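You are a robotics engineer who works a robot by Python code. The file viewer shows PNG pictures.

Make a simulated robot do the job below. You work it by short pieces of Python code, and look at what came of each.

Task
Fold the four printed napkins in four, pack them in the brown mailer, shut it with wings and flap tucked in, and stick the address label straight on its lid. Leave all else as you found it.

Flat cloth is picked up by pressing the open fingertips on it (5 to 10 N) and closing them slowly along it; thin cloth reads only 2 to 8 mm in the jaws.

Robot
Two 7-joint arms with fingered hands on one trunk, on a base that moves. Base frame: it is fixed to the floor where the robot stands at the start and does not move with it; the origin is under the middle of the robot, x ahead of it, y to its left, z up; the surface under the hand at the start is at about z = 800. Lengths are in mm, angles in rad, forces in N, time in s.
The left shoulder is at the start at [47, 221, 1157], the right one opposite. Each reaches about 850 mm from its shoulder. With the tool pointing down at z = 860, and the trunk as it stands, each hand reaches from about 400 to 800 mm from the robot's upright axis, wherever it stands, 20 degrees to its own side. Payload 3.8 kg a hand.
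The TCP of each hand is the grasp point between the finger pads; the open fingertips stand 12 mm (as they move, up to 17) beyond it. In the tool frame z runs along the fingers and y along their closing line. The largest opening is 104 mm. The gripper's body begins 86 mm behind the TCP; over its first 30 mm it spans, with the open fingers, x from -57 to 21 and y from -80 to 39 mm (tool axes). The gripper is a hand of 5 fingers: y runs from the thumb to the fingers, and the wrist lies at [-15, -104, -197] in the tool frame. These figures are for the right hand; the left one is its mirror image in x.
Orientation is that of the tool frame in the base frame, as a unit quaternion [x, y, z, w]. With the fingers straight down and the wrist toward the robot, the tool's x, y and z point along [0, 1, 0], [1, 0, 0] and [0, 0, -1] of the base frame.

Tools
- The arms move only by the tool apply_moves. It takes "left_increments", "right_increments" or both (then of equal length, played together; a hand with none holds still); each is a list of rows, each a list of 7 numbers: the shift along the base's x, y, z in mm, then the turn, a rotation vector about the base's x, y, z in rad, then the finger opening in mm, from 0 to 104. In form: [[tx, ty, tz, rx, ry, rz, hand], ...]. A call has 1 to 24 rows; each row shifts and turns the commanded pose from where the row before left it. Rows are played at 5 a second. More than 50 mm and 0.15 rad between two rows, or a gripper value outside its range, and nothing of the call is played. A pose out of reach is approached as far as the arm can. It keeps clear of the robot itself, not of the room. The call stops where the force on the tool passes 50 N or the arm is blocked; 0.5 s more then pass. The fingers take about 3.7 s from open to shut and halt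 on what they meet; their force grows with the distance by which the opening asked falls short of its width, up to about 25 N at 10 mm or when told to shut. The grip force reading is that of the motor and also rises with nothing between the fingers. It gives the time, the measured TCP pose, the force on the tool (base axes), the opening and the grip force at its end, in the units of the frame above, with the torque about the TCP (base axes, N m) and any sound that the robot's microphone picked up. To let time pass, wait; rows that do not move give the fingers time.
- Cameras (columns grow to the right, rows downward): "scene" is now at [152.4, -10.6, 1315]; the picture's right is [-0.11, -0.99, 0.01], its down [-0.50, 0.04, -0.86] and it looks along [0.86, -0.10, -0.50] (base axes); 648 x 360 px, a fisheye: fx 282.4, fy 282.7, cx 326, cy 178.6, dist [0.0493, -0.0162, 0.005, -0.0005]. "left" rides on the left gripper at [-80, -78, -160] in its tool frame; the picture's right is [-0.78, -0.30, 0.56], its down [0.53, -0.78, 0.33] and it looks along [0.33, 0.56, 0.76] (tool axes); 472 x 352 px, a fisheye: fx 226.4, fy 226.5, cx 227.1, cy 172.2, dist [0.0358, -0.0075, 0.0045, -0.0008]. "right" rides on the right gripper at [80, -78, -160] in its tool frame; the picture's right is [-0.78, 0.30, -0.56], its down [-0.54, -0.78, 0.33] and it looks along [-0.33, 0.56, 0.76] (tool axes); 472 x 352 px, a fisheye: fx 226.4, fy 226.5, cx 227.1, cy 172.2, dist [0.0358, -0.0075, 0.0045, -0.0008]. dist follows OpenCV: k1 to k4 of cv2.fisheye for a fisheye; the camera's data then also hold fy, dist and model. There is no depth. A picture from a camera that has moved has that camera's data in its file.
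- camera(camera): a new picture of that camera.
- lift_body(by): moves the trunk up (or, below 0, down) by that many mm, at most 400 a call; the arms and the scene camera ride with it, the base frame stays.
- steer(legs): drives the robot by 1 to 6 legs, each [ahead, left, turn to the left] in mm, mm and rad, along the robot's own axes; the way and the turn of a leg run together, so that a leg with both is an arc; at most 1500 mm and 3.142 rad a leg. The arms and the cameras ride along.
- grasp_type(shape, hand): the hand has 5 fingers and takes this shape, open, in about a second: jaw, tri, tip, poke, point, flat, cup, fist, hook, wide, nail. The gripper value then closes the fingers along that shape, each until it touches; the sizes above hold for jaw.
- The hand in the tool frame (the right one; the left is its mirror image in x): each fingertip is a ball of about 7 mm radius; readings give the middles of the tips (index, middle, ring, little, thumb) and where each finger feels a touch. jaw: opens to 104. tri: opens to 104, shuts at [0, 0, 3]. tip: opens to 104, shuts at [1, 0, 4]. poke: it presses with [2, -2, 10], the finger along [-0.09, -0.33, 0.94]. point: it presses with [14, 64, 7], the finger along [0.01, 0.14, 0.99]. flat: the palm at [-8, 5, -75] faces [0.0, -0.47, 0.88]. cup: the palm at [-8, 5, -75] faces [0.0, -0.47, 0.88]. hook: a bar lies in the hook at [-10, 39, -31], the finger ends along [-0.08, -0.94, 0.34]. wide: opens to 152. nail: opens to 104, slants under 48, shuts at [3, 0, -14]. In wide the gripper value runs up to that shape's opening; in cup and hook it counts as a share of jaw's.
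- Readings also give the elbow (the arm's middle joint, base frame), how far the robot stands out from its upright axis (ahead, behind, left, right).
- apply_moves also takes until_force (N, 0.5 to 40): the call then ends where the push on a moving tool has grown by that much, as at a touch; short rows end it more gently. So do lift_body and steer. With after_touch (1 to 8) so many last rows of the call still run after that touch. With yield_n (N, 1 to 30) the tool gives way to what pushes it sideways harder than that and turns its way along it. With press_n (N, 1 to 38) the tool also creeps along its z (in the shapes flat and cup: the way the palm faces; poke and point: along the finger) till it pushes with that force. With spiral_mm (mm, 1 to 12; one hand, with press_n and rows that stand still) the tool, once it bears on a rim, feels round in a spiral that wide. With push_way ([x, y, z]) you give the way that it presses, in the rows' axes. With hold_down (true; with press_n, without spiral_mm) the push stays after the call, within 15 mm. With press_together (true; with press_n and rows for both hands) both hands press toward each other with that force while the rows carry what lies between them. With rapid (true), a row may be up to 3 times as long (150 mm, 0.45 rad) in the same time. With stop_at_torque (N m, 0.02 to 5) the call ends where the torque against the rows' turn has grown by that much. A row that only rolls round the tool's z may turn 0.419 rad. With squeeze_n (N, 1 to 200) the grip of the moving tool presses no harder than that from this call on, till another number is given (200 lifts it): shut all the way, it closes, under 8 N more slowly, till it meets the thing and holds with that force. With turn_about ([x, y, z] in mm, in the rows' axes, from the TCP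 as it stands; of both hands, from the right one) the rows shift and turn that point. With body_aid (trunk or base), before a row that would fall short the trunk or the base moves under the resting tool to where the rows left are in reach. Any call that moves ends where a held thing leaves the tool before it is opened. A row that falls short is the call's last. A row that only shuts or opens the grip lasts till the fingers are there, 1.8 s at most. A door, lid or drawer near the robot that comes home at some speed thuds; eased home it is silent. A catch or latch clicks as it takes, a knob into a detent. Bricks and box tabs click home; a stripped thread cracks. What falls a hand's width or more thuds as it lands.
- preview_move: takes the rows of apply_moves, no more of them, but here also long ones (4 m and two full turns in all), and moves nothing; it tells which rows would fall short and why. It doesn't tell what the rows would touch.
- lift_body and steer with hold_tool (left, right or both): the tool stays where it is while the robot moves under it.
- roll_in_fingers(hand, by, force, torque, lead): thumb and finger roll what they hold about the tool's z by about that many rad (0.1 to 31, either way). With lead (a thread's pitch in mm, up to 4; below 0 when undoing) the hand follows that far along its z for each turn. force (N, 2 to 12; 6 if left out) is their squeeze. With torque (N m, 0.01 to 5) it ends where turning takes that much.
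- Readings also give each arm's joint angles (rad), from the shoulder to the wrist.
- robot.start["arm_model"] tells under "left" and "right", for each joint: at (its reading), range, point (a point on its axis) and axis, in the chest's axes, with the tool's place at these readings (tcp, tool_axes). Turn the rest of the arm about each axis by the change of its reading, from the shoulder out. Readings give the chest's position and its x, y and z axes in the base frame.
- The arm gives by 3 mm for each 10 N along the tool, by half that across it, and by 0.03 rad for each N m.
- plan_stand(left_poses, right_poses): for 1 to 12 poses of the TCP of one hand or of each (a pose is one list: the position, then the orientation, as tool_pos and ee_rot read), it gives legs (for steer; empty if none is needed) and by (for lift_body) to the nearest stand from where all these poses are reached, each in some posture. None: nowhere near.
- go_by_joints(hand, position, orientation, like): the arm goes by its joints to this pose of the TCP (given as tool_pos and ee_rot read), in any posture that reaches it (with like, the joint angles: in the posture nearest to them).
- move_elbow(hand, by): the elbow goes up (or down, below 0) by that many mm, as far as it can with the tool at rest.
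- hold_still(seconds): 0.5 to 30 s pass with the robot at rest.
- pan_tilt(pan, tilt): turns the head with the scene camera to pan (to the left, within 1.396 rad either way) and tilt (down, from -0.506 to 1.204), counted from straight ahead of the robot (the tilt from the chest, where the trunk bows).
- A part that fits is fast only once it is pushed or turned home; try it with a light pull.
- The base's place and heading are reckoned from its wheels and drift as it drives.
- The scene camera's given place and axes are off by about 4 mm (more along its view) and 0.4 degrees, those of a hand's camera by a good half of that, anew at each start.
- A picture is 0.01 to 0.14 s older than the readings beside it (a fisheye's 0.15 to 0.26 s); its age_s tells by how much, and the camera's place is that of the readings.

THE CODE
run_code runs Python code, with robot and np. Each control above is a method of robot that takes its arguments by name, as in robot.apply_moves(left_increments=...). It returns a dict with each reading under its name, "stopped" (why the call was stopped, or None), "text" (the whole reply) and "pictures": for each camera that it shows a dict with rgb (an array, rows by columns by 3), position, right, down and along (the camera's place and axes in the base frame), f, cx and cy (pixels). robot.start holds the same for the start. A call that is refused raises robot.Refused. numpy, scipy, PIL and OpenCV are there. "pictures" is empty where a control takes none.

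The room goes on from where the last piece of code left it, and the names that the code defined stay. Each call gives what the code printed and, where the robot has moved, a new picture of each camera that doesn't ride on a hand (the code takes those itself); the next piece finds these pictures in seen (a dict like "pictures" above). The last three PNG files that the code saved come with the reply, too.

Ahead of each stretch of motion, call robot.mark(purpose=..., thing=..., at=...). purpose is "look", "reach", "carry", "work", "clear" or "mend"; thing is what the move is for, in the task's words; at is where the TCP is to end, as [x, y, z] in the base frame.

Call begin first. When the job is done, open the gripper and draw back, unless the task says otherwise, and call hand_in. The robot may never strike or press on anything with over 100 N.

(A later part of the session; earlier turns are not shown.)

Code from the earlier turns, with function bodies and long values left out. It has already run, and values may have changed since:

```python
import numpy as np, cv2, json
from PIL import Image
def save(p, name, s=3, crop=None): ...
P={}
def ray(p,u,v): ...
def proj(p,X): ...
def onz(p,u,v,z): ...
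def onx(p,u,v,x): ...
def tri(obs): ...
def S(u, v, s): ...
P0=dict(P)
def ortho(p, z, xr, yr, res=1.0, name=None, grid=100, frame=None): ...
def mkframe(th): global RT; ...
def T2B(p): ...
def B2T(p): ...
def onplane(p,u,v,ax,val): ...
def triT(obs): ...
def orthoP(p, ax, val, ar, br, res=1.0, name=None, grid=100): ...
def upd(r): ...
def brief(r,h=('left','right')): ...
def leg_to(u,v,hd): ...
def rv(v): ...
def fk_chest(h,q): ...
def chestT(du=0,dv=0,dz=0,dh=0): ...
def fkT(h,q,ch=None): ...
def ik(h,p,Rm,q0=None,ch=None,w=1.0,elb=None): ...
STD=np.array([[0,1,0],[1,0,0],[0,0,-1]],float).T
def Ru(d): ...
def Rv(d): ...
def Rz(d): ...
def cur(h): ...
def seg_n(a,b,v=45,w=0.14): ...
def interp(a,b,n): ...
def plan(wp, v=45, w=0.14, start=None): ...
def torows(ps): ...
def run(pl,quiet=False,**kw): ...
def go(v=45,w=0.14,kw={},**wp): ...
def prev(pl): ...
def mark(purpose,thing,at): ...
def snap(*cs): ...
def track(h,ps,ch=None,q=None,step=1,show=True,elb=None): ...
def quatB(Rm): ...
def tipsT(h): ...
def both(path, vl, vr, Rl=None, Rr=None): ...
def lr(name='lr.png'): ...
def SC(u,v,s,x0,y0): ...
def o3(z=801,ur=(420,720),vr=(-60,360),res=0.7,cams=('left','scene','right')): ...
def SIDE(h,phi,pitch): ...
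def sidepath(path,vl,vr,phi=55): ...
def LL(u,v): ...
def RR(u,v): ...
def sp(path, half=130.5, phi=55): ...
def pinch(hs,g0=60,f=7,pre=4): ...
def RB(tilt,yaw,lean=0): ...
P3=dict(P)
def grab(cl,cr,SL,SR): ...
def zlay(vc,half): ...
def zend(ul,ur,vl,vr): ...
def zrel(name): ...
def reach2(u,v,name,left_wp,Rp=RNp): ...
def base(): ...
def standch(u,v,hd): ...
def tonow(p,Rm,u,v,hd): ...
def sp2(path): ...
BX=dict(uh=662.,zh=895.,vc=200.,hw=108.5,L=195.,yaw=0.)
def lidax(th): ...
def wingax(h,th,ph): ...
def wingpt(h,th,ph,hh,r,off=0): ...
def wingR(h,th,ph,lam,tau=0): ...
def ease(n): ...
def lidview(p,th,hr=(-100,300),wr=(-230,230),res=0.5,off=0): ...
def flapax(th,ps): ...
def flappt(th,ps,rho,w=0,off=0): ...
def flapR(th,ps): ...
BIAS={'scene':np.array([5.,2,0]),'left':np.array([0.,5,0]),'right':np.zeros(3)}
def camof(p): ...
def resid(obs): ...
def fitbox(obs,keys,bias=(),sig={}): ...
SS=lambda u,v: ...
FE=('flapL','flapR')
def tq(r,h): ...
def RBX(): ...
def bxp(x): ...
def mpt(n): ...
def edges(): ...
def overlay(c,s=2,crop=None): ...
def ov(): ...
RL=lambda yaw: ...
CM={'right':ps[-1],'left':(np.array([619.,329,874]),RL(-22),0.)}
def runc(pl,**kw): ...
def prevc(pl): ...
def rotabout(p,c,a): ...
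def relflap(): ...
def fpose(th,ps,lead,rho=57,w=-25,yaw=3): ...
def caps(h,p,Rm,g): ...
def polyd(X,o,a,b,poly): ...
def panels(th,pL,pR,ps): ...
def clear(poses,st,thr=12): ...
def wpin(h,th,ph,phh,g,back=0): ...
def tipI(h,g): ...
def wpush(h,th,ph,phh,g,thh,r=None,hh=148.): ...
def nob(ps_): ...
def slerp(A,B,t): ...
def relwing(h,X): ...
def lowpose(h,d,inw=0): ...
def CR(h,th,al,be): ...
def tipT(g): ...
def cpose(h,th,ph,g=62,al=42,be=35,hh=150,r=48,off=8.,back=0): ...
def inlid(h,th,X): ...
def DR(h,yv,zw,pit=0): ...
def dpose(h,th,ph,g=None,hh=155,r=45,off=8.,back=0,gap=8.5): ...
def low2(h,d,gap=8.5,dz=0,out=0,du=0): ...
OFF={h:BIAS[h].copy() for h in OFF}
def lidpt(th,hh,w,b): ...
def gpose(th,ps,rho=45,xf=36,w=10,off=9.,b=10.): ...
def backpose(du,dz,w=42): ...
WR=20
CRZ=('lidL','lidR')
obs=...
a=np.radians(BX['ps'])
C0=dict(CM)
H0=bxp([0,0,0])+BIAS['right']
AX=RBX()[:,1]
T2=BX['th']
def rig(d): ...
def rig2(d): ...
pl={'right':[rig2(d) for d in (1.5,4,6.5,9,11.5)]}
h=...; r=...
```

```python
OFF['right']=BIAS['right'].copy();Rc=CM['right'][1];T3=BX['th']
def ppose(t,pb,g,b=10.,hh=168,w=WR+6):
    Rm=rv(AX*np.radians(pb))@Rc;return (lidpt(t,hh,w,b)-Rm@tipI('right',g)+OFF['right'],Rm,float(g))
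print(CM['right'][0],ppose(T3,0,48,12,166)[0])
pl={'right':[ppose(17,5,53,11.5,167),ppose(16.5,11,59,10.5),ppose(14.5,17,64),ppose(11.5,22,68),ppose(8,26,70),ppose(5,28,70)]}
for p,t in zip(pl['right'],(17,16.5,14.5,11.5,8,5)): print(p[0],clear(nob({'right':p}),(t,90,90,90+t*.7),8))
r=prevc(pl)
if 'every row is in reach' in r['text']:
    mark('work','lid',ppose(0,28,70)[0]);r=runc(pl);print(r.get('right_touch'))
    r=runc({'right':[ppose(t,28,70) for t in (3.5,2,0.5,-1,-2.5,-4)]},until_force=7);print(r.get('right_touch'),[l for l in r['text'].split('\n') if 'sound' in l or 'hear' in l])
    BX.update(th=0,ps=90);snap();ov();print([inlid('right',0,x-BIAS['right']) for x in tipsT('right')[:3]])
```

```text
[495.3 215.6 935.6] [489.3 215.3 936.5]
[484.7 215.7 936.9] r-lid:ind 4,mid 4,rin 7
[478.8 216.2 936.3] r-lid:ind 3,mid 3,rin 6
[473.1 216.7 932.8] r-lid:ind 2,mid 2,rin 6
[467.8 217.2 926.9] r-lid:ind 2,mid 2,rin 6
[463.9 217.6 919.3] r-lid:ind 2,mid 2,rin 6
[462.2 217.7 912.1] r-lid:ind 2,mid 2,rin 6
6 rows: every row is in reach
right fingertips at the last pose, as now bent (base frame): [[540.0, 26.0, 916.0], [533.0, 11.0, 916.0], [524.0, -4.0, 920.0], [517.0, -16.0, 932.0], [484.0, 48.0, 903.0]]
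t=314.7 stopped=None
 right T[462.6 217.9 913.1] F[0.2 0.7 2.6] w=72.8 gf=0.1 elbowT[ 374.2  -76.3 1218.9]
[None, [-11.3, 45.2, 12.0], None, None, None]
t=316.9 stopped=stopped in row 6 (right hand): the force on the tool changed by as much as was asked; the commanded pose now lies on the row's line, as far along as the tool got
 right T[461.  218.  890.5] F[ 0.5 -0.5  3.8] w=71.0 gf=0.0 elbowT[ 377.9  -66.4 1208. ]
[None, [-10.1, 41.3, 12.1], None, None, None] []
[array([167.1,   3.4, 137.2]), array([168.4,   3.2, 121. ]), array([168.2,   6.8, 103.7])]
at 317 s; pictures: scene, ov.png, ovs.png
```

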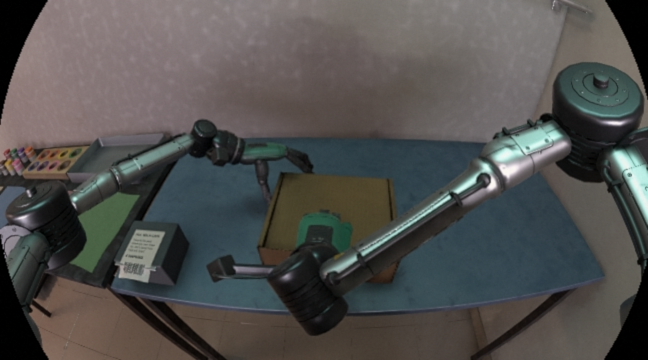

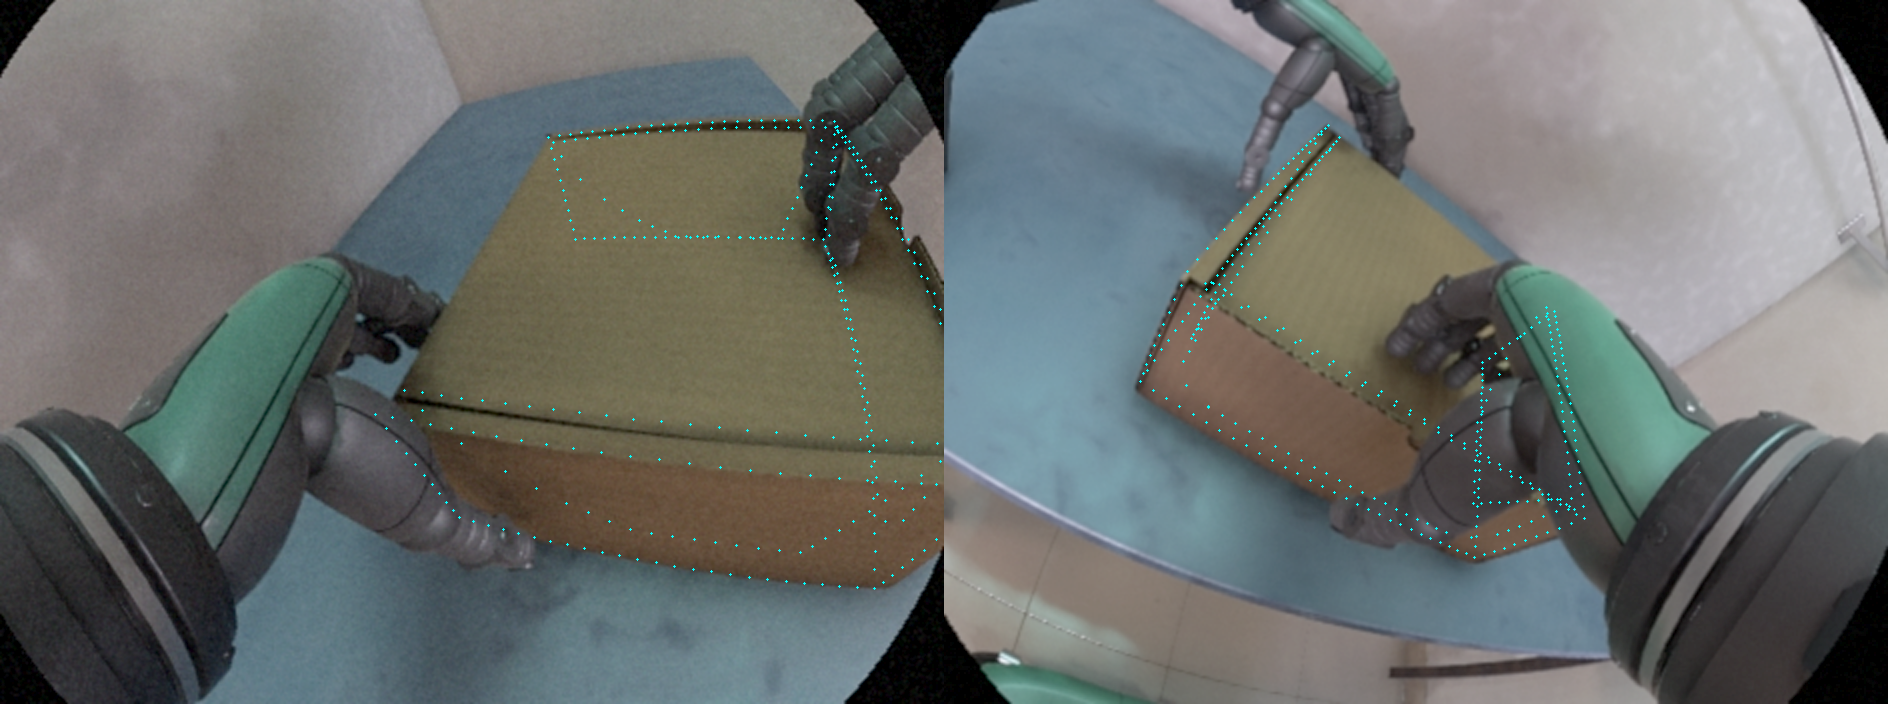

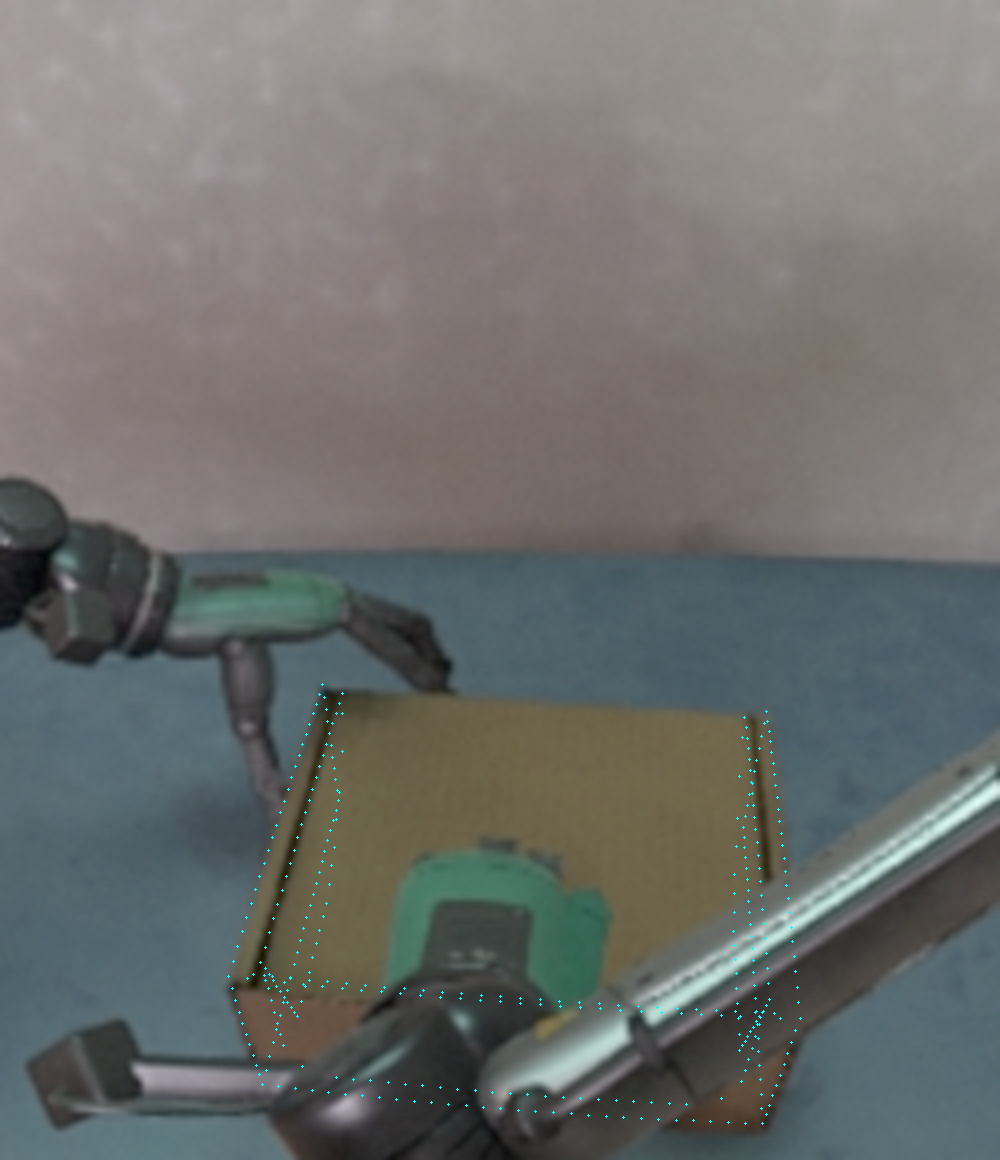

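```python
snap('scene')
acc=np.mean([robot.camera(camera='scene')['pictures']['scene']['rgb'].astype(float) for _ in range(4)],0)
ps_=dict(P['scene']);ps_['rgb']=(255*(acc/255)**0.75).astype(np.uint8)
save(ps_,'sc.png',10,(100,205,205,300))
for nm in ['P0','P1','P2','P3','P4','P5','P6']:
    if nm in globals():
        for c,p in globals()[nm].items():
            if isinstance(p,dict) and 'position' in p:
                print(nm,c,B2T(p['position']),proj(p,T2B(np.array([[480,570,880.]])))[0].round())
```

```text
P0 scene [ 145.8   45.5 1315. ] [153. 236.]
P0 left [ 380.9  235.7 1247.7] [193. 218.]
P0 right [ 456.5  -43.1 1192.5] [-25.  -9.]
P1 scene [ 179.2  134.4 1298.7] [122. 235.]
P1 left [ 472.6  216.1 1247.8] [191. 319.]
P1 right [ 442.7  -72.  1192.7] [-114.   33.]
P2 scene [ 179.5  134.4 1298.2] [122. 235.]
P2 left [ 581.3  241.2 1310.4] [-73. 149.]
P2 right [ 591.8  -68.7 1304.2] [217. 506.]
P3 scene [ 189.8  248.  1296.3] [162. 243.]
P3 left [ 543.9  569.7 1296.7] [118. 252.]
P3 right [ 602.8 -117.6 1161.5] [ 87. 475.]
P4 scene [ 190.5  248.4 1295.7] [162. 242.]
P4 left [ 561.2  170.6 1416.5] [-47. 117.]
P4 right [ 579.4 -196.6 1432. ] [187. 439.]
P5 scene [ 237.1   57.1 1295.9] [ 67. 271.]
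P5 left [ 597.8  -58.6 1416.6] [-94.  75.]
P5 right [ 577.4 -425.5 1432.1] [170. 470.]
P6 scene [ 192.6  197.9 1295. ] [142. 241.]
P6 left [ 561.2  462.  1202.6] [171. 151.]
P6 right [ 627.7  153.8 1042.7] [171. 597.]
at 317 s; pictures: sc.png
```

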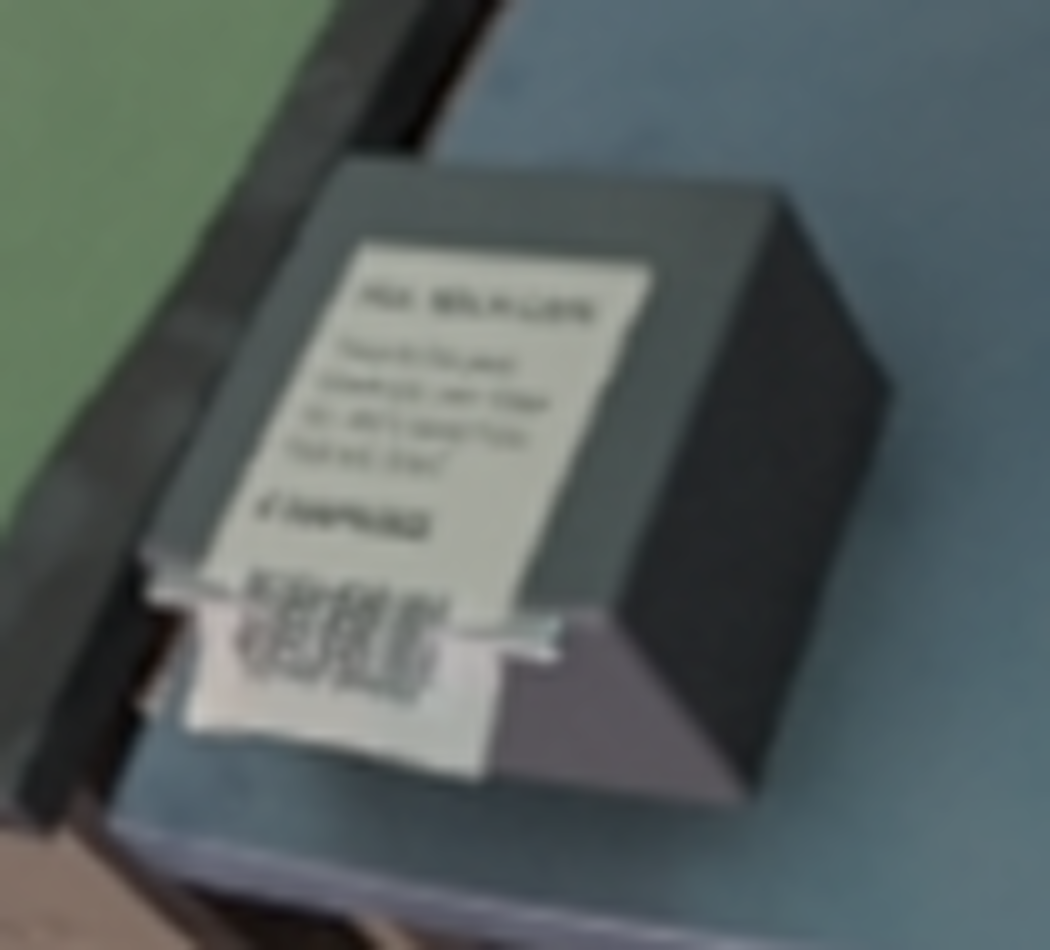

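```python
def cr(p,x,y,w,s):
    im=p['rgb'][y:y+w,x:x+w];im=(255*(im/255.)**0.8).astype(np.uint8);return cv2.resize(np.ascontiguousarray(im),None,fx=s,fy=s,interpolation=cv2.INTER_CUBIC)
Image.fromarray(np.hstack([cr(P0['left'],143,168,100,6),cr(P3['left'],68,202,100,6),cr(P3['scene'],112,193,100,6)])).save('o1.png')
```

```text
at 317 s; pictures: o1.png
```

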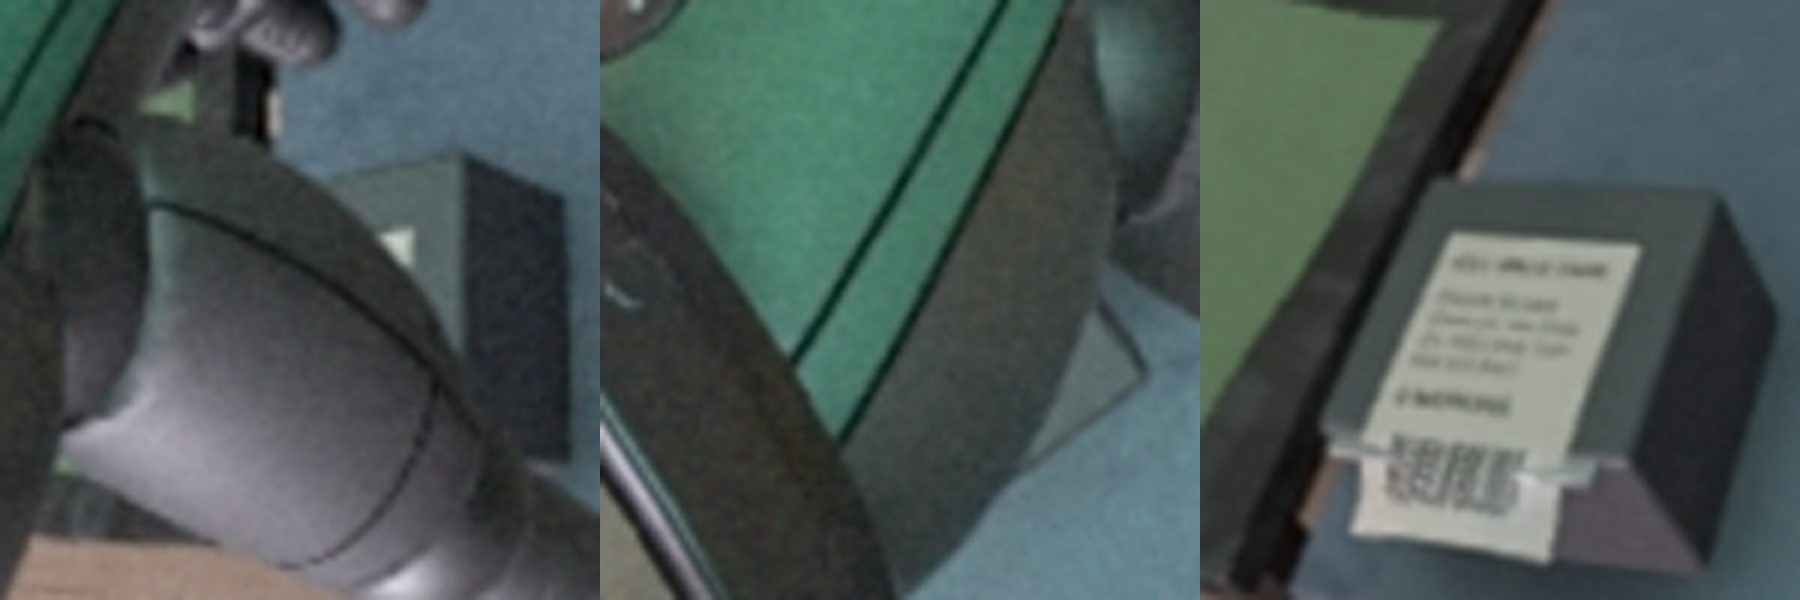

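```python
SD=lambda u,v:(P['scene'],*SC(u,v,10,100,205))
fb=onplane(*SD(755,805),2,800);bb=onplane(*SD(893,395),2,800);print(fb,bb)
for z in (870,880,885,890,895):
    print(z,[onplane(*SD(*x),2,z)[:2].round() for x in ((615,603),(783,183),(140,550),(345,153))])
z=886
for n,x in dict(labBL=(360,240),labBR=(655,266),barL=(148,590),barR=(558,655),edgeL=(205,570),edgeR=(520,605),tipL=(185,728),tipR=(484,778)).items(): print(n,onplane(*SD(*x),2,z),onplane(*SD(*x),2,z-12))
```

```text
[431.2 507.  800. ] [537.5 508.8 800. ]
870 [array([436., 508.]), array([541., 510.]), array([433., 628.]), array([542., 629.])]
880 [array([430., 501.]), array([533., 503.]), array([427., 618.]), array([533., 619.])]
885 [array([427., 497.]), array([529., 499.]), array([424., 613.]), array([529., 614.])]
890 [array([424., 493.]), array([524., 495.]), array([421., 608.]), array([525., 609.])]
895 [array([421., 490.]), array([520., 492.]), array([418., 603.]), array([521., 604.])]
labBL [505.1 595.9 886. ] [514.3 607.6 874. ]
labBR [504.4 519.4 886. ] [513.5 528.8 874. ]
barL [415.  605.1 886. ] [421.5 617.  874. ]
barR [414.1 504.1 886. ] [420.7 513.  874. ]
edgeL [421.4 593.2 886. ] [428.1 604.8 874. ]
edgeR [423.5 516.6 886. ] [430.3 525.9 874. ]
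tipL [387.2 580.5 886. ] [392.9 591.7 874. ]
tipR [387.4 509.5 886. ] [393.2 518.6 874. ]
at 317 s; pictures: none, as the robot has not moved
```

```python
def PT(pitch,yaw=0): return Rz(yaw)@Rv(-(90-pitch))@STD   # tool z pitched below the horizontal, fingers up/away
pLc,RLc,gL=CM['left'];pRc,RRc,gR=CM['right'];RLp=PT(20);RRp=DR('right',(52,45,0),(0,0.35,-0.93))
wp={'left':[(pLc+[8,4,22],RLc,94,2),(pLc+[0,20,85],slerp(RLc,PT(70),.15),85),((500,440,985),slerp(RLc,PT(60),.75),60),((375,550,935),PT(35),40),((362,567,885),RLp,34)],
    'right':[(pRc+[0,0,22],RRc,70,2),(pRc+[8,-45,65],slerp(RRc,RRp,.2),70),((520,20,975),slerp(RRc,RRp,.8),70),((535,-15,970),RRp,70),((535,-15,970),RRp,70)]}
plC=plan(wp,v=40,start=CM);print(len(plC['left']))
for i in range(len(plC['left'])):
    N,X,R=caps('left',*plC['left'][i]);d=np.linalg.norm(np.maximum(np.abs(X-[468,568,837])-[72,62,38],0),axis=1)-R;j=d.argmin()
    dt=np.linalg.norm(np.maximum(np.abs(X-[675,700,400])-[284,1200,399],0),axis=1)-R
    print(i,plC['left'][i][0],'disp %s %.0f table %.0f'%(N[j],d[j],dt.min()),clear(nob({h:plC[h][i] for h in plC}),(0,90,90,90),10))
r=prev(plC);q=track('left',plC['left'],step=3)
track('left',[(np.array(p,float),PT(a,y)) for p,a,y in (((408,567,873),20,0),((440,567,970),30,0),((520,400,1020),45,-3),((600,190,1010),55,-5),((510,193,910),50,-5))],q=q)
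```

```text
18
0 [652.  279.7 861.1] disp wrist 115 table 36 l-lid:ind 9 | l-back:ind 5 | r-lid:ind -5,mid -5,rin -1 | hands cam/index 152
1 [656.  281.7 872.1] disp wrist 125 table 47 l-back:ind 8 | r-lid:ind 6,mid 6 | hands cam/index 155
2 [660.  283.7 883.1] disp wrist 136 table 59 hands cam/index 158
3 [656.  291.7 914.6] disp wrist 154 table 91 hands cam/index 171
4 [652.  299.7 946.1] disp wrist 179 table 123 hands index/index 178
5 [626.7 323.1 952.6] disp thumb 165 table 130 hands index/index 180
6 [601.4 346.5 959.1] disp thumb 145 table 136 hands index/index 198
7 [576.  369.8 965.6] disp thumb 129 table 142 hands cam/cam 229
8 [550.7 393.2 972. ] disp thumb 118 table 148 hands cam/cam 265
9 [525.3 416.6 978.5] disp thumb 108 table 154 hands cam/cam 307
10 [500. 440. 985.] disp thumb 101 table 160 hands cam/cam 353
11 [475. 462. 975.] disp thumb 81 table 148 hands cam/cam 389
12 [450. 484. 965.] disp thumb 63 table 136 hands cam/cam 428
13 [425. 506. 955.] disp thumb 49 table 125 hands cam/cam 467
14 [400. 528. 945.] disp thumb 40 table 115 hands index/index 506
15 [375. 550. 935.] disp thumb 42 table 108 hands index/index 542
16 [368.5 558.5 910. ] disp thumb 31 table 85 hands index/index 554
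17 [362. 567. 885.] disp index 31 table 64 hands index/index 568
17 rows: left hand would fall short: row 11, 12, 13, 14, 15 (row 11: joint 4 at its end (1 is at the shoulder); short by 21.0 mm and 0.07 rad; another posture of the arm reaches the last pose; with body_aid the robot looks for a place from which the rows are in reach)
left fingertips at the last pose, as now bent (base frame): [[563.0, 383.0, 937.0], [569.0, 399.0, 937.0], [573.0, 415.0, 939.0], [562.0, 436.0, 943.0], [528.0, 403.0, 832.0]]
right fingertips at the last pose, as now bent (base frame): [[532.0, -191.0, 966.0], [535.0, -208.0, 961.0], [541.0, -224.0, 961.0], [547.0, -240.0, 969.0], [451.0, -218.0, 966.0]]
0 [652.  279.7 861.1] q [1.42, 0.62, -1.53, 1.06, 2.41, -0.86, -0.97] e 0.0 0.00 elb [ 336.8  564.1 1082.3] wr [ 635.9  450.1 1005.2]
3 [656.  291.7 914.6] q [1.53, 0.72, -1.57, 1.23, 2.35, -0.79, -0.78] e 0.0 0.00 elb [ 326.9  590.  1113.3] wr [ 623.8  457.3 1061.6]
6 [601.4 346.5 959.1] q [1.8, 1.13, -1.82, 1.84, 1.84, -0.44, -0.1] e 0.0 0.00 elb [ 241.2  671.4 1160.9] wr [ 507.4  485.1 1107.4]
9 [525.3 416.6 978.5] q [1.81, 1.58, -1.81, 2.34, 0.89, -0.53, 0.79] e 0.0 0.00 elb [ 118.3  711.  1149.7] wr [ 374.5  506.8 1117. ]
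12 [450. 484. 965.] q [1.89, 2.09, -2.15, 2.48, 0.06, -0.19, 1.22] e 21.8 0.10 elb [ -26.7  684.4 1115.7] wr [ 273.4  568.2 1045.9]
15 [375. 550. 935.] q [1.6, 2.35, -2.43, 2.48, -1.83, -0.71, 2.72] e 4.7 0.03 elb [-100.5  640.2 1151.5] wr [154.4 571.4 954.7]
17 [362. 567. 885.] q [1.33, 1.75, -2.54, 2.16, -1.73, -1.55, 2.66] e 0.0 0.00 elb [  49.5  708.9 1144.1] wr [140.9 582.  854.4]
0 [408. 567. 873.] q [1.38, 1.61, -2.5, 2.09, -1.59, -1.54, 2.65] e 0.0 0.00 elb [  90.   711.2 1129.3] wr [186.9 582.  842.4]
1 [440. 567. 970.] q [1.34, 2.06, -2.04, 2.44, -1.44, -0.89, 2.59] e 0.0 0.00 elb [ -18.8  689.  1181.6] wr [216.9 582.  978.2]
2 [ 520.  400. 1020.] q [1.86, 1.43, -2.04, 2.48, -0.22, -0.97, 1.74] e 30.7 0.04 elb [ 160.7  704.  1150.8] wr [ 337.9  436.9 1075.6]
3 [ 600.  190. 1010.] q [1.81, 0.53, -1.8, 2.06, 0.28, -1.38, 1.71] e 0.0 0.00 elb [ 357.5  542.2 1174.7] wr [ 403.4  222.3 1111.7]
4 [510. 193. 910.] q [1.61, 0.47, -2.04, 2.23, -0.12, -1.67, 1.94] e 0.0 0.00 elb [ 361.7  527.5 1113.8] wr [305.3 226.  994. ]
at 317 s; pictures: scene
```

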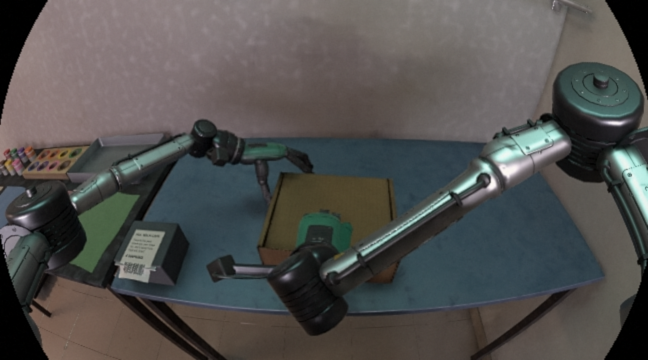

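```python
wp={'left':[(pLc+[8,4,22],RLc,94,2),(pLc+[-4,22,80],slerp(RLc,PT(80),.25),85),((575,385,930),PT(62,-8),66),((450,420,895),PT(28),48),((365,480,880),PT(20),38),((358,565,884),RLp,34)],
    'right':[(pRc+[0,0,22],RRc,70,2),(pRc+[8,-35,60],slerp(RRc,RRp,.15),70),((515,50,975),slerp(RRc,RRp,.65),70),((535,-15,970),RRp,70),((535,-15,970),RRp,70),((535,-15,970),RRp,70)]}
plC=plan(wp,v=40,start=CM);print(len(plC['left']))
def dispclear(ps_):
    N,X,R=caps('left',*ps_);d=np.linalg.norm(np.maximum(np.abs(X-[468,568,837])-[72,62,38],0),axis=1)-R;j=d.argmin()
    dt=np.linalg.norm(np.maximum(np.abs(X-[675,700,400])-[284,1200,399],0),axis=1)-R
    return 'disp %s %.0f table %.0f'%(N[j],d[j],dt.min())
for i in range(len(plC['left'])):
    print(i,plC['left'][i][0],dispclear(plC['left'][i]),clear(nob({h:plC[h][i] for h in plC}),(0,90,90,90),25))
r=prev(plC);q=track('left',plC['left'],step=3);track('right',plC['right'],step=5)
```

```text
23
0 [652.  279.7 861.1] disp wrist 115 table 36 l-lid:ind 9,mid 24 | l-back:ind 5,mid 18 | l-wallL:thu 15 | r-lid:ind -5,mid -5,rin -1,lit 11 | r-flap:ind 22,mid 22,rin 23 | r-front:ind 23,mid 23,rin 24 | hands cam/index 152
1 [656.  281.7 872.1] disp wrist 125 table 47 l-lid:ind 10,mid 25 | l-back:ind 8,mid 22 | l-wallL:thu 16 | r-lid:ind 6,mid 6,rin 10,lit 22 | hands cam/index 155
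2 [660.  283.7 883.1] disp wrist 136 table 59 l-lid:ind 11 | l-back:ind 11,mid 25 | l-wallL:thu 18 | r-lid:ind 17,mid 17,rin 21 | hands cam/index 158
3 [656.  289.7 902.5] disp wrist 146 table 79 l-lid:ind 17,mid 25 | l-back:ind 17,mid 25 | l-wallL:thu 20 | hands cam/index 159
4 [652.  295.7 921.8] disp wrist 162 table 100 l-wallL:thu 23 | hands cam/index 159
5 [648.  301.7 941.1] disp wrist 180 table 121 hands cam/palm 159
6 [635.9 315.6 939.3] disp wrist 171 table 118 hands cam/cam 160
7 [623.7 329.5 937.4] disp thumb 160 table 115 hands cam/cam 160
8 [611.5 343.3 935.6] disp thumb 147 table 111 hands cam/cam 169
9 [599.3 357.2 933.7] disp thumb 136 table 108 hands cam/cam 187
10 [587.2 371.1 931.9] disp thumb 125 table 105 hands cam/cam 210
11 [575. 385. 930.] disp thumb 114 table 102 hands cam/cam 238
12 [550. 392. 923.] disp thumb 106 table 92 hands cam/cam 272
13 [525. 399. 916.] disp little 95 table 83 hands cam/cam 310
14 [500. 406. 909.] disp flange 80 table 74 hands cam/index 348
15 [475. 413. 902.] disp flange 73 table 67 hands index/index 375
16 [450. 420. 895.] disp little 64 table 59 hands index/index 400
17 [421.7 440.  890. ] disp little 48 table 55 hands index/index 428
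18 [393.3 460.  885. ] disp ring 34 table 52 hands index/index 456
19 [365. 480. 880.] disp middle 30 table 56 hands index/index 485
20 [362.7 508.3 881.3] disp middle 29 table 59 hands index/index 513
21 [360.3 536.7 882.7] disp index 31 table 62 hands index/index 540
22 [358. 565. 884.] disp index 33 table 65 hands index/index 567
22 rows: every row is in reach
left fingertips at the last pose, as now bent (base frame): [[559.0, 382.0, 935.0], [565.0, 398.0, 935.0], [569.0, 415.0, 937.0], [557.0, 435.0, 942.0], [524.0, 402.0, 831.0]]
right fingertips at the last pose, as now bent (base frame): [[532.0, -191.0, 966.0], [535.0, -207.0, 962.0], [540.0, -224.0, 961.0], [546.0, -240.0, 970.0], [451.0, -218.0, 967.0]]
0 [652.  279.7 861.1] q [1.42, 0.62, -1.53, 1.06, 2.41, -0.86, -0.97] e 0.0 0.00 elb [ 336.8  564.1 1082.3] wr [ 635.9  450.1 1005.2]
3 [656.  289.7 902.5] q [1.52, 0.71, -1.58, 1.21, 2.35, -0.78, -0.78] e 0.0 0.00 elb [ 328.8  586.5 1109.8] wr [ 624.4  453.6 1051.4]
6 [635.9 315.6 939.3] q [1.82, 0.93, -1.88, 1.66, 1.9, -0.43, -0.09] e 0.0 0.00 elb [ 287.8  636.9 1167.4] wr [ 549.6  450.6 1095.4]
9 [599.3 357.2 933.7] q [1.6, 1.19, -1.7, 2.08, 0.59, -0.59, 1.09] e 0.0 0.00 elb [ 227.6  678.4 1136.1] wr [ 448.4  441.8 1075.5]
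12 [550. 392. 923.] q [1.37, 1.33, -1.7, 2.36, -0.17, -0.94, 1.65] e 0.0 0.00 elb [ 184.5  694.9 1117.8] wr [ 354.5  428.4 1025.5]
15 [475. 413. 902.] q [1.08, 1.37, -1.9, 2.42, -1.05, -1.31, 2.06] e 0.0 0.00 elb [ 155.   699.6 1096.5] wr [253.9 433.9 928.9]
18 [393.3 460.  885. ] q [0.89, 1.43, -2.08, 2.31, -1.53, -1.62, 2.28] e 0.0 0.00 elb [ 126.1  704.5 1096.5] wr [171.  475.  864.7]
21 [360.3 536.7 882.7] q [0.84, 1.62, -2.12, 2.21, -1.67, -1.66, 2.54] e 0.0 0.00 elb [  87.6  711.6 1135.2] wr [139.2 551.7 852. ]
22 [358. 565. 884.] q [0.85, 1.68, -2.11, 2.17, -1.68, -1.65, 2.64] e 0.0 0.00 elb [  76.   711.7 1149. ] wr [136.9 580.  853.4]
0 [461.  218.  890.5] q [1.94, 0.24, -2.06, 2.19, 0.72, -1.57, 2.2] e 0.0 0.00 elb [ 377.6  -66.8 1207.7] wr [ 309.   216.5 1054.6]
5 [469.  183.  950.5] q [2.09, 0.52, -2.0, 2.34, 0.8, -1.4, 1.97] e 0.0 0.00 elb [ 344.1 -145.5 1242.8] wr [ 326.5  160.  1121.4]
10 [507.3  72.2 970.9] q [2.23, 1.12, -2.13, 2.29, 1.12, -0.82, 1.1] e 0.0 0.00 elb [ 229.2 -275.9 1215.1] wr [ 404.7   -4.1 1154.5]
15 [531.  -2. 971.] q [2.15, 1.26, -2.06, 1.97, 1.87, -0.78, 0.09] e 0.0 0.00 elb [ 202.3 -293.2 1190.8] wr [ 475.9 -113.3 1157.1]
20 [535. -15. 970.] q [2.12, 1.25, -2.04, 1.89, 1.99, -0.83, -0.07] e 0.0 0.00 elb [ 204.8 -292.5 1188.4] wr [ 490.1 -131.5 1155.6]
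22 [535. -15. 970.] q [2.12, 1.25, -2.04, 1.89, 1.99, -0.83, -0.07] e 0.0 0.00 elb [ 204.8 -292.5 1188.4] wr [ 490.1 -131.5 1155.6]
at 317 s; pictures: scene
```

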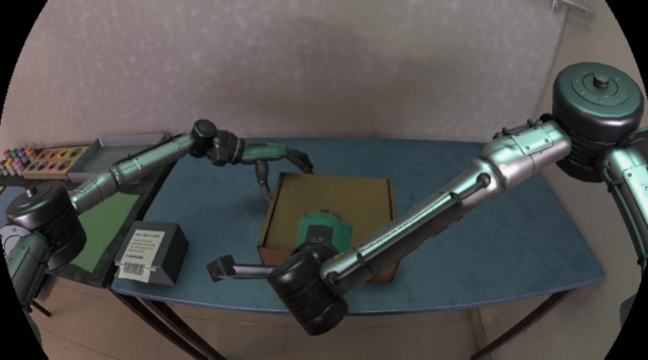

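```python
import inspect
for h in plC:
    print(h,len(plC[h]))
    for q in plC[h]:
        print(np.round(q[0],0), np.round(q[2],0) if len(q)>2 else None)
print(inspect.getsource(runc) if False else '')
print(CM)
print([ (h,np.round(cur(h)[0],1)) for h in ('left','right')])
```

```text
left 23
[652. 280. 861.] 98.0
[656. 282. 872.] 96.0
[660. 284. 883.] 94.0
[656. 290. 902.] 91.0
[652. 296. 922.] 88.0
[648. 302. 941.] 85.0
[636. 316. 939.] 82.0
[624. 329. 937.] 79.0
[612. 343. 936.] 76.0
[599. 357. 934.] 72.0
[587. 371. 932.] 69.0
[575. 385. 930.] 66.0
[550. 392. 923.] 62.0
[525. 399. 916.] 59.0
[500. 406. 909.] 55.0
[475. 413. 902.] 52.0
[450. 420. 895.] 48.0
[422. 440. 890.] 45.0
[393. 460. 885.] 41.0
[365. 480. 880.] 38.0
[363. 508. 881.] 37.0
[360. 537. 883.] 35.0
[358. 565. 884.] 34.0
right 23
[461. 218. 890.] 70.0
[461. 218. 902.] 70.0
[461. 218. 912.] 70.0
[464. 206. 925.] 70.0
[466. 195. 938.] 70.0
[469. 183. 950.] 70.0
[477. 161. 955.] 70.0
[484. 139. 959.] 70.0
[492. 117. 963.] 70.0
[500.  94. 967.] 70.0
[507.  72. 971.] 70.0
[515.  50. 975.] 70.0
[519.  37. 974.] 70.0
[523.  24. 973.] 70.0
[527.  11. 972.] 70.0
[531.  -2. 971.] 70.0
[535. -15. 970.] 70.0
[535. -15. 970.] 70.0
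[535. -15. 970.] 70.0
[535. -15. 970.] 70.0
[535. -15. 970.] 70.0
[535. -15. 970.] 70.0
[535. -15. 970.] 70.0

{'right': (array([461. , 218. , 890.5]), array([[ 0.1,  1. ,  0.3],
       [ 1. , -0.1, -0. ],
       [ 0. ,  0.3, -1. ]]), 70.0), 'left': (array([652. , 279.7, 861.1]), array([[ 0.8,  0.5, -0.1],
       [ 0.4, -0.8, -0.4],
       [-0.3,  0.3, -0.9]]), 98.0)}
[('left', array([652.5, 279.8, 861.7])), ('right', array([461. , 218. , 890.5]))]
at 317 s; pictures: none, as the robot has not moved
```

```python
mark('clear','brown mailer',(469,183,950))
r=runc({h:plC[h][1:6] for h in plC})
brief(r) if 'brief' in globals() else None
mark('reach','address label',(408,567,873))
r=runc({h:plC[h][6:] for h in plC})
print(r['text'][:1500] if isinstance(r,dict) else r)
snap(); ov()
```

```text
t=319.1 stopped=None
 left T[649.3 300.9 941.5] F[-0.3  0.4 -0.5] w=84.0 gf=0.1 elbowT[ 309.5  615.7 1152.1]
 right T[468.5 183.3 949.6] F[-0.4 -0.1  0. ] w=71.0 gf=0.1 elbowT[ 344.6 -146.  1242. ]
t=319.1 stopped=None
 left T[649.3 300.9 941.5] F[-0.3  0.4 -0.5] w=84.0 gf=0.1 elbowT[ 309.5  615.7 1152.1]
 right T[468.5 183.3 949.6] F[-0.4 -0.1  0. ] w=71.0 gf=0.1 elbowT[ 344.6 -146.  1242. ]
t=323.8 stopped=None
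 left T[359.7 564.8 884.3] F[ 0.2 -0.6 -1.3] w=34.8 gf=0.0 elbowT[  74.6  711.7 1149.1]
 right T[534.2 -14.6 969.6] F[ 0.2 -0.2 -0.1] w=71.0 gf=0.0 elbowT[ 205.8 -291.  1193.1]
time: 323.8
left_tool_pos: [540.3, 395.6, 884.3]
left_ee_rot: [0.677, 0.462, 0.322, 0.474]
left_force: [0.0, -0.6, -1.3]
left_wrist_torque: [-0.07, -0.19, 0.08]
left_gripper_width: 34.8
left_gripper_force: 0.0
left_shape: jaw
left_fingertips: [[-6.1, 24.2, 3.9], [11.1, 24.5, 4.3], [27.5, 25.5, 0.0], [42.2, 25.2, -12.2], [-0.3, -25.3, 3.2]]
left_joint angles: [0.876, 1.682, -2.131, 2.168, -1.677, -1.637, 2.641]
left_elbow: [328.0, 636.0, 1149.1]
right_tool_pos: [492.4, -207.7, 969.6]
right_ee_rot: [0.607, 0.782, 0.083, -0.114]
right_force: [0.1, -0.2, -0.1]
right_wrist_torque: [0.03, 0.02, 0.02]
right_gripper_width: 71.0
right_gripper_force: 0.0
right_shape: jaw
right_fingertips: [[5.2, 42.2, 4.3], [-11.9, 42.2, 4.3], [-28.3, 41.9, 0.7], [-42.7, 44.9, -13.0], [-0.7, -42.9, 2.8]]
right_joint angles: [2.152, 1.243, -2.08, 1.887, 2.007, -0.822, -0.073]
right_elbow: [86.0, -345.9, 1193.1]
left joints allow a turn about the tool's z of: [2.443, -0.524]
right joints allow a turn about the tool's z of: [3.316, -2.618]
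trunk travel left (down, up): [-232.0, 225.0]
robot x, y, heading: [112.5, 171.2, -0.372]
stands out: [570.0, 370.0, 580.0, 560.0]
chest position: [121.0, 164.8, 1159.4]
chest axes: [[0.9237, -0.3593, -0.133], [0.3625, 0.932, 0.0], [0.124, -0.0482, 0.9911]]
head pan, tilt: [0.0, 0.579]
at 324 s; pictures: scene, ov.png, ovs.png
```

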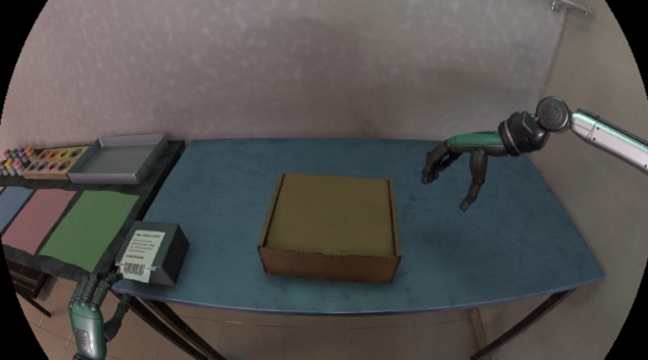

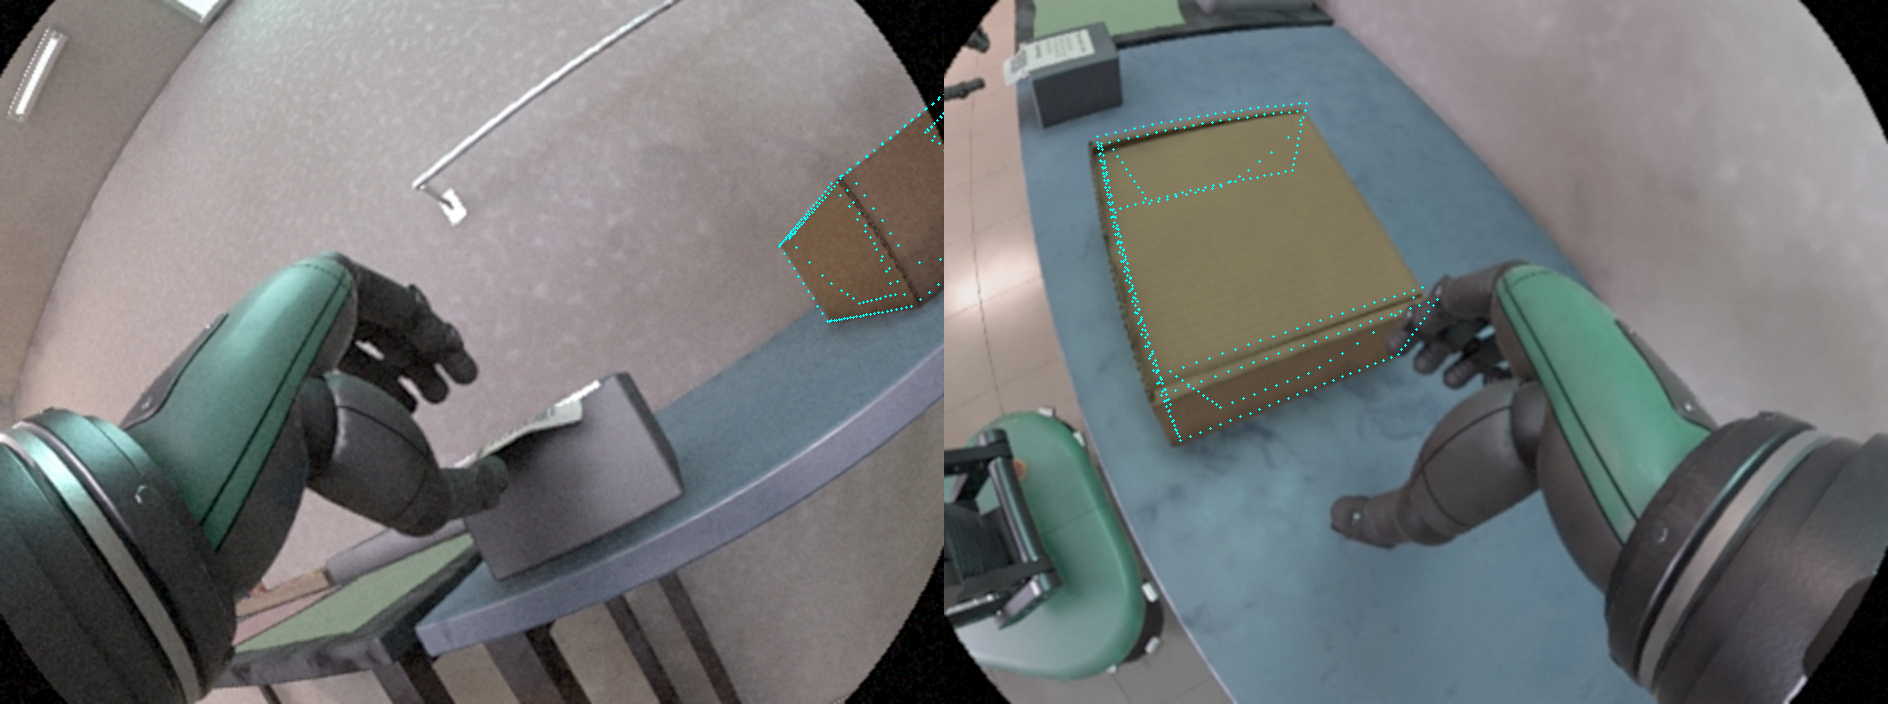

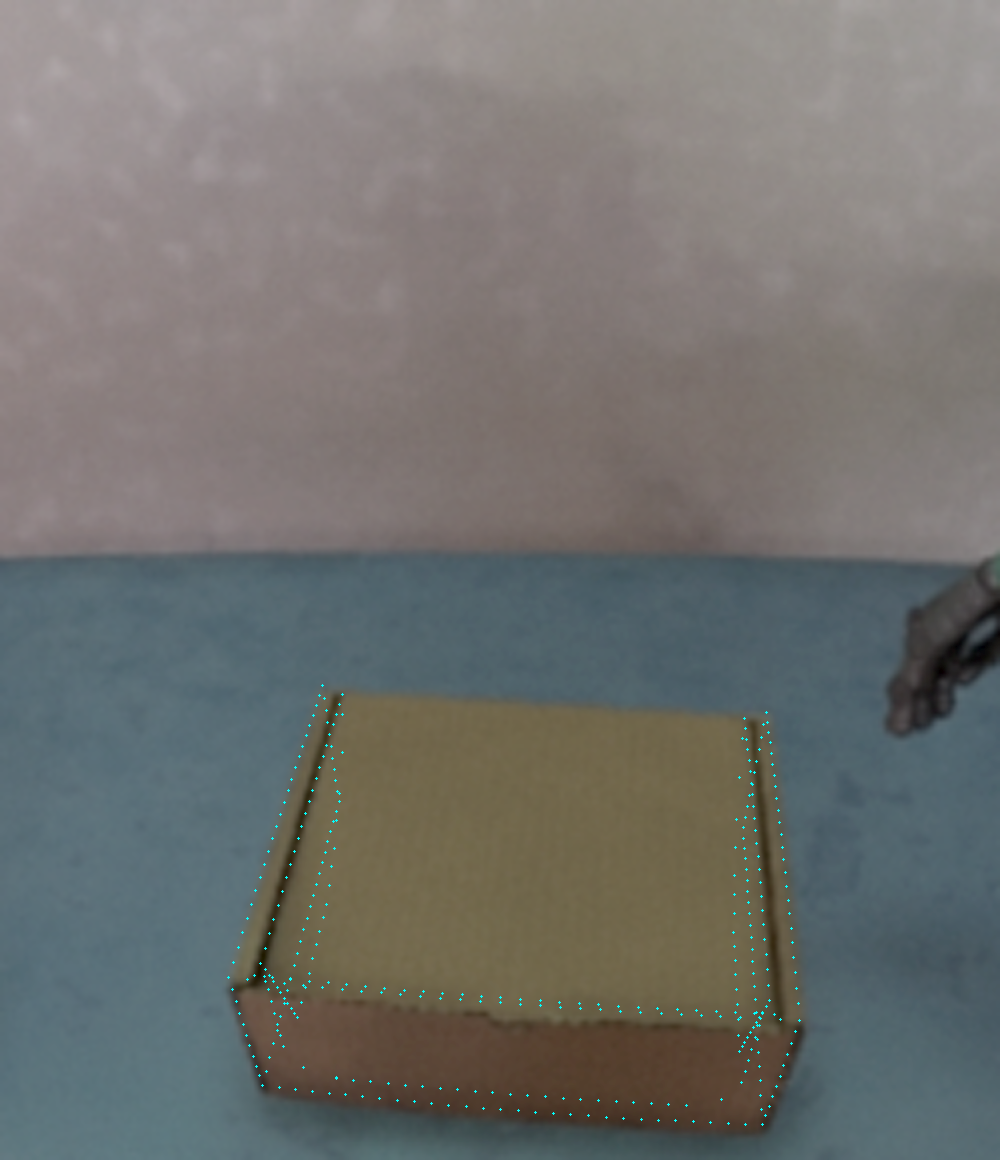

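```python
import inspect
from PIL import Image
def crop(p,box,s,name):
    im=Image.fromarray(p['rgb']).crop(box); im=im.resize((im.width*s,im.height*s),Image.BICUBIC); im.save(name)
print(type(P), P.keys())
crop(P['left'],(200,150,360,300),7,'a.png')
crop(P['right'],(0,0,110,80),10,'b.png')
crop(P['scene'],(80,205,200,305),9,'c.png')
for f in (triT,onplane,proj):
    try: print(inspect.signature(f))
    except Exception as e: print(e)
```

```text
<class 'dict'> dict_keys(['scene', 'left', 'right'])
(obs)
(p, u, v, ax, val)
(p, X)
at 324 s; pictures: a.png, b.png, c.png
```

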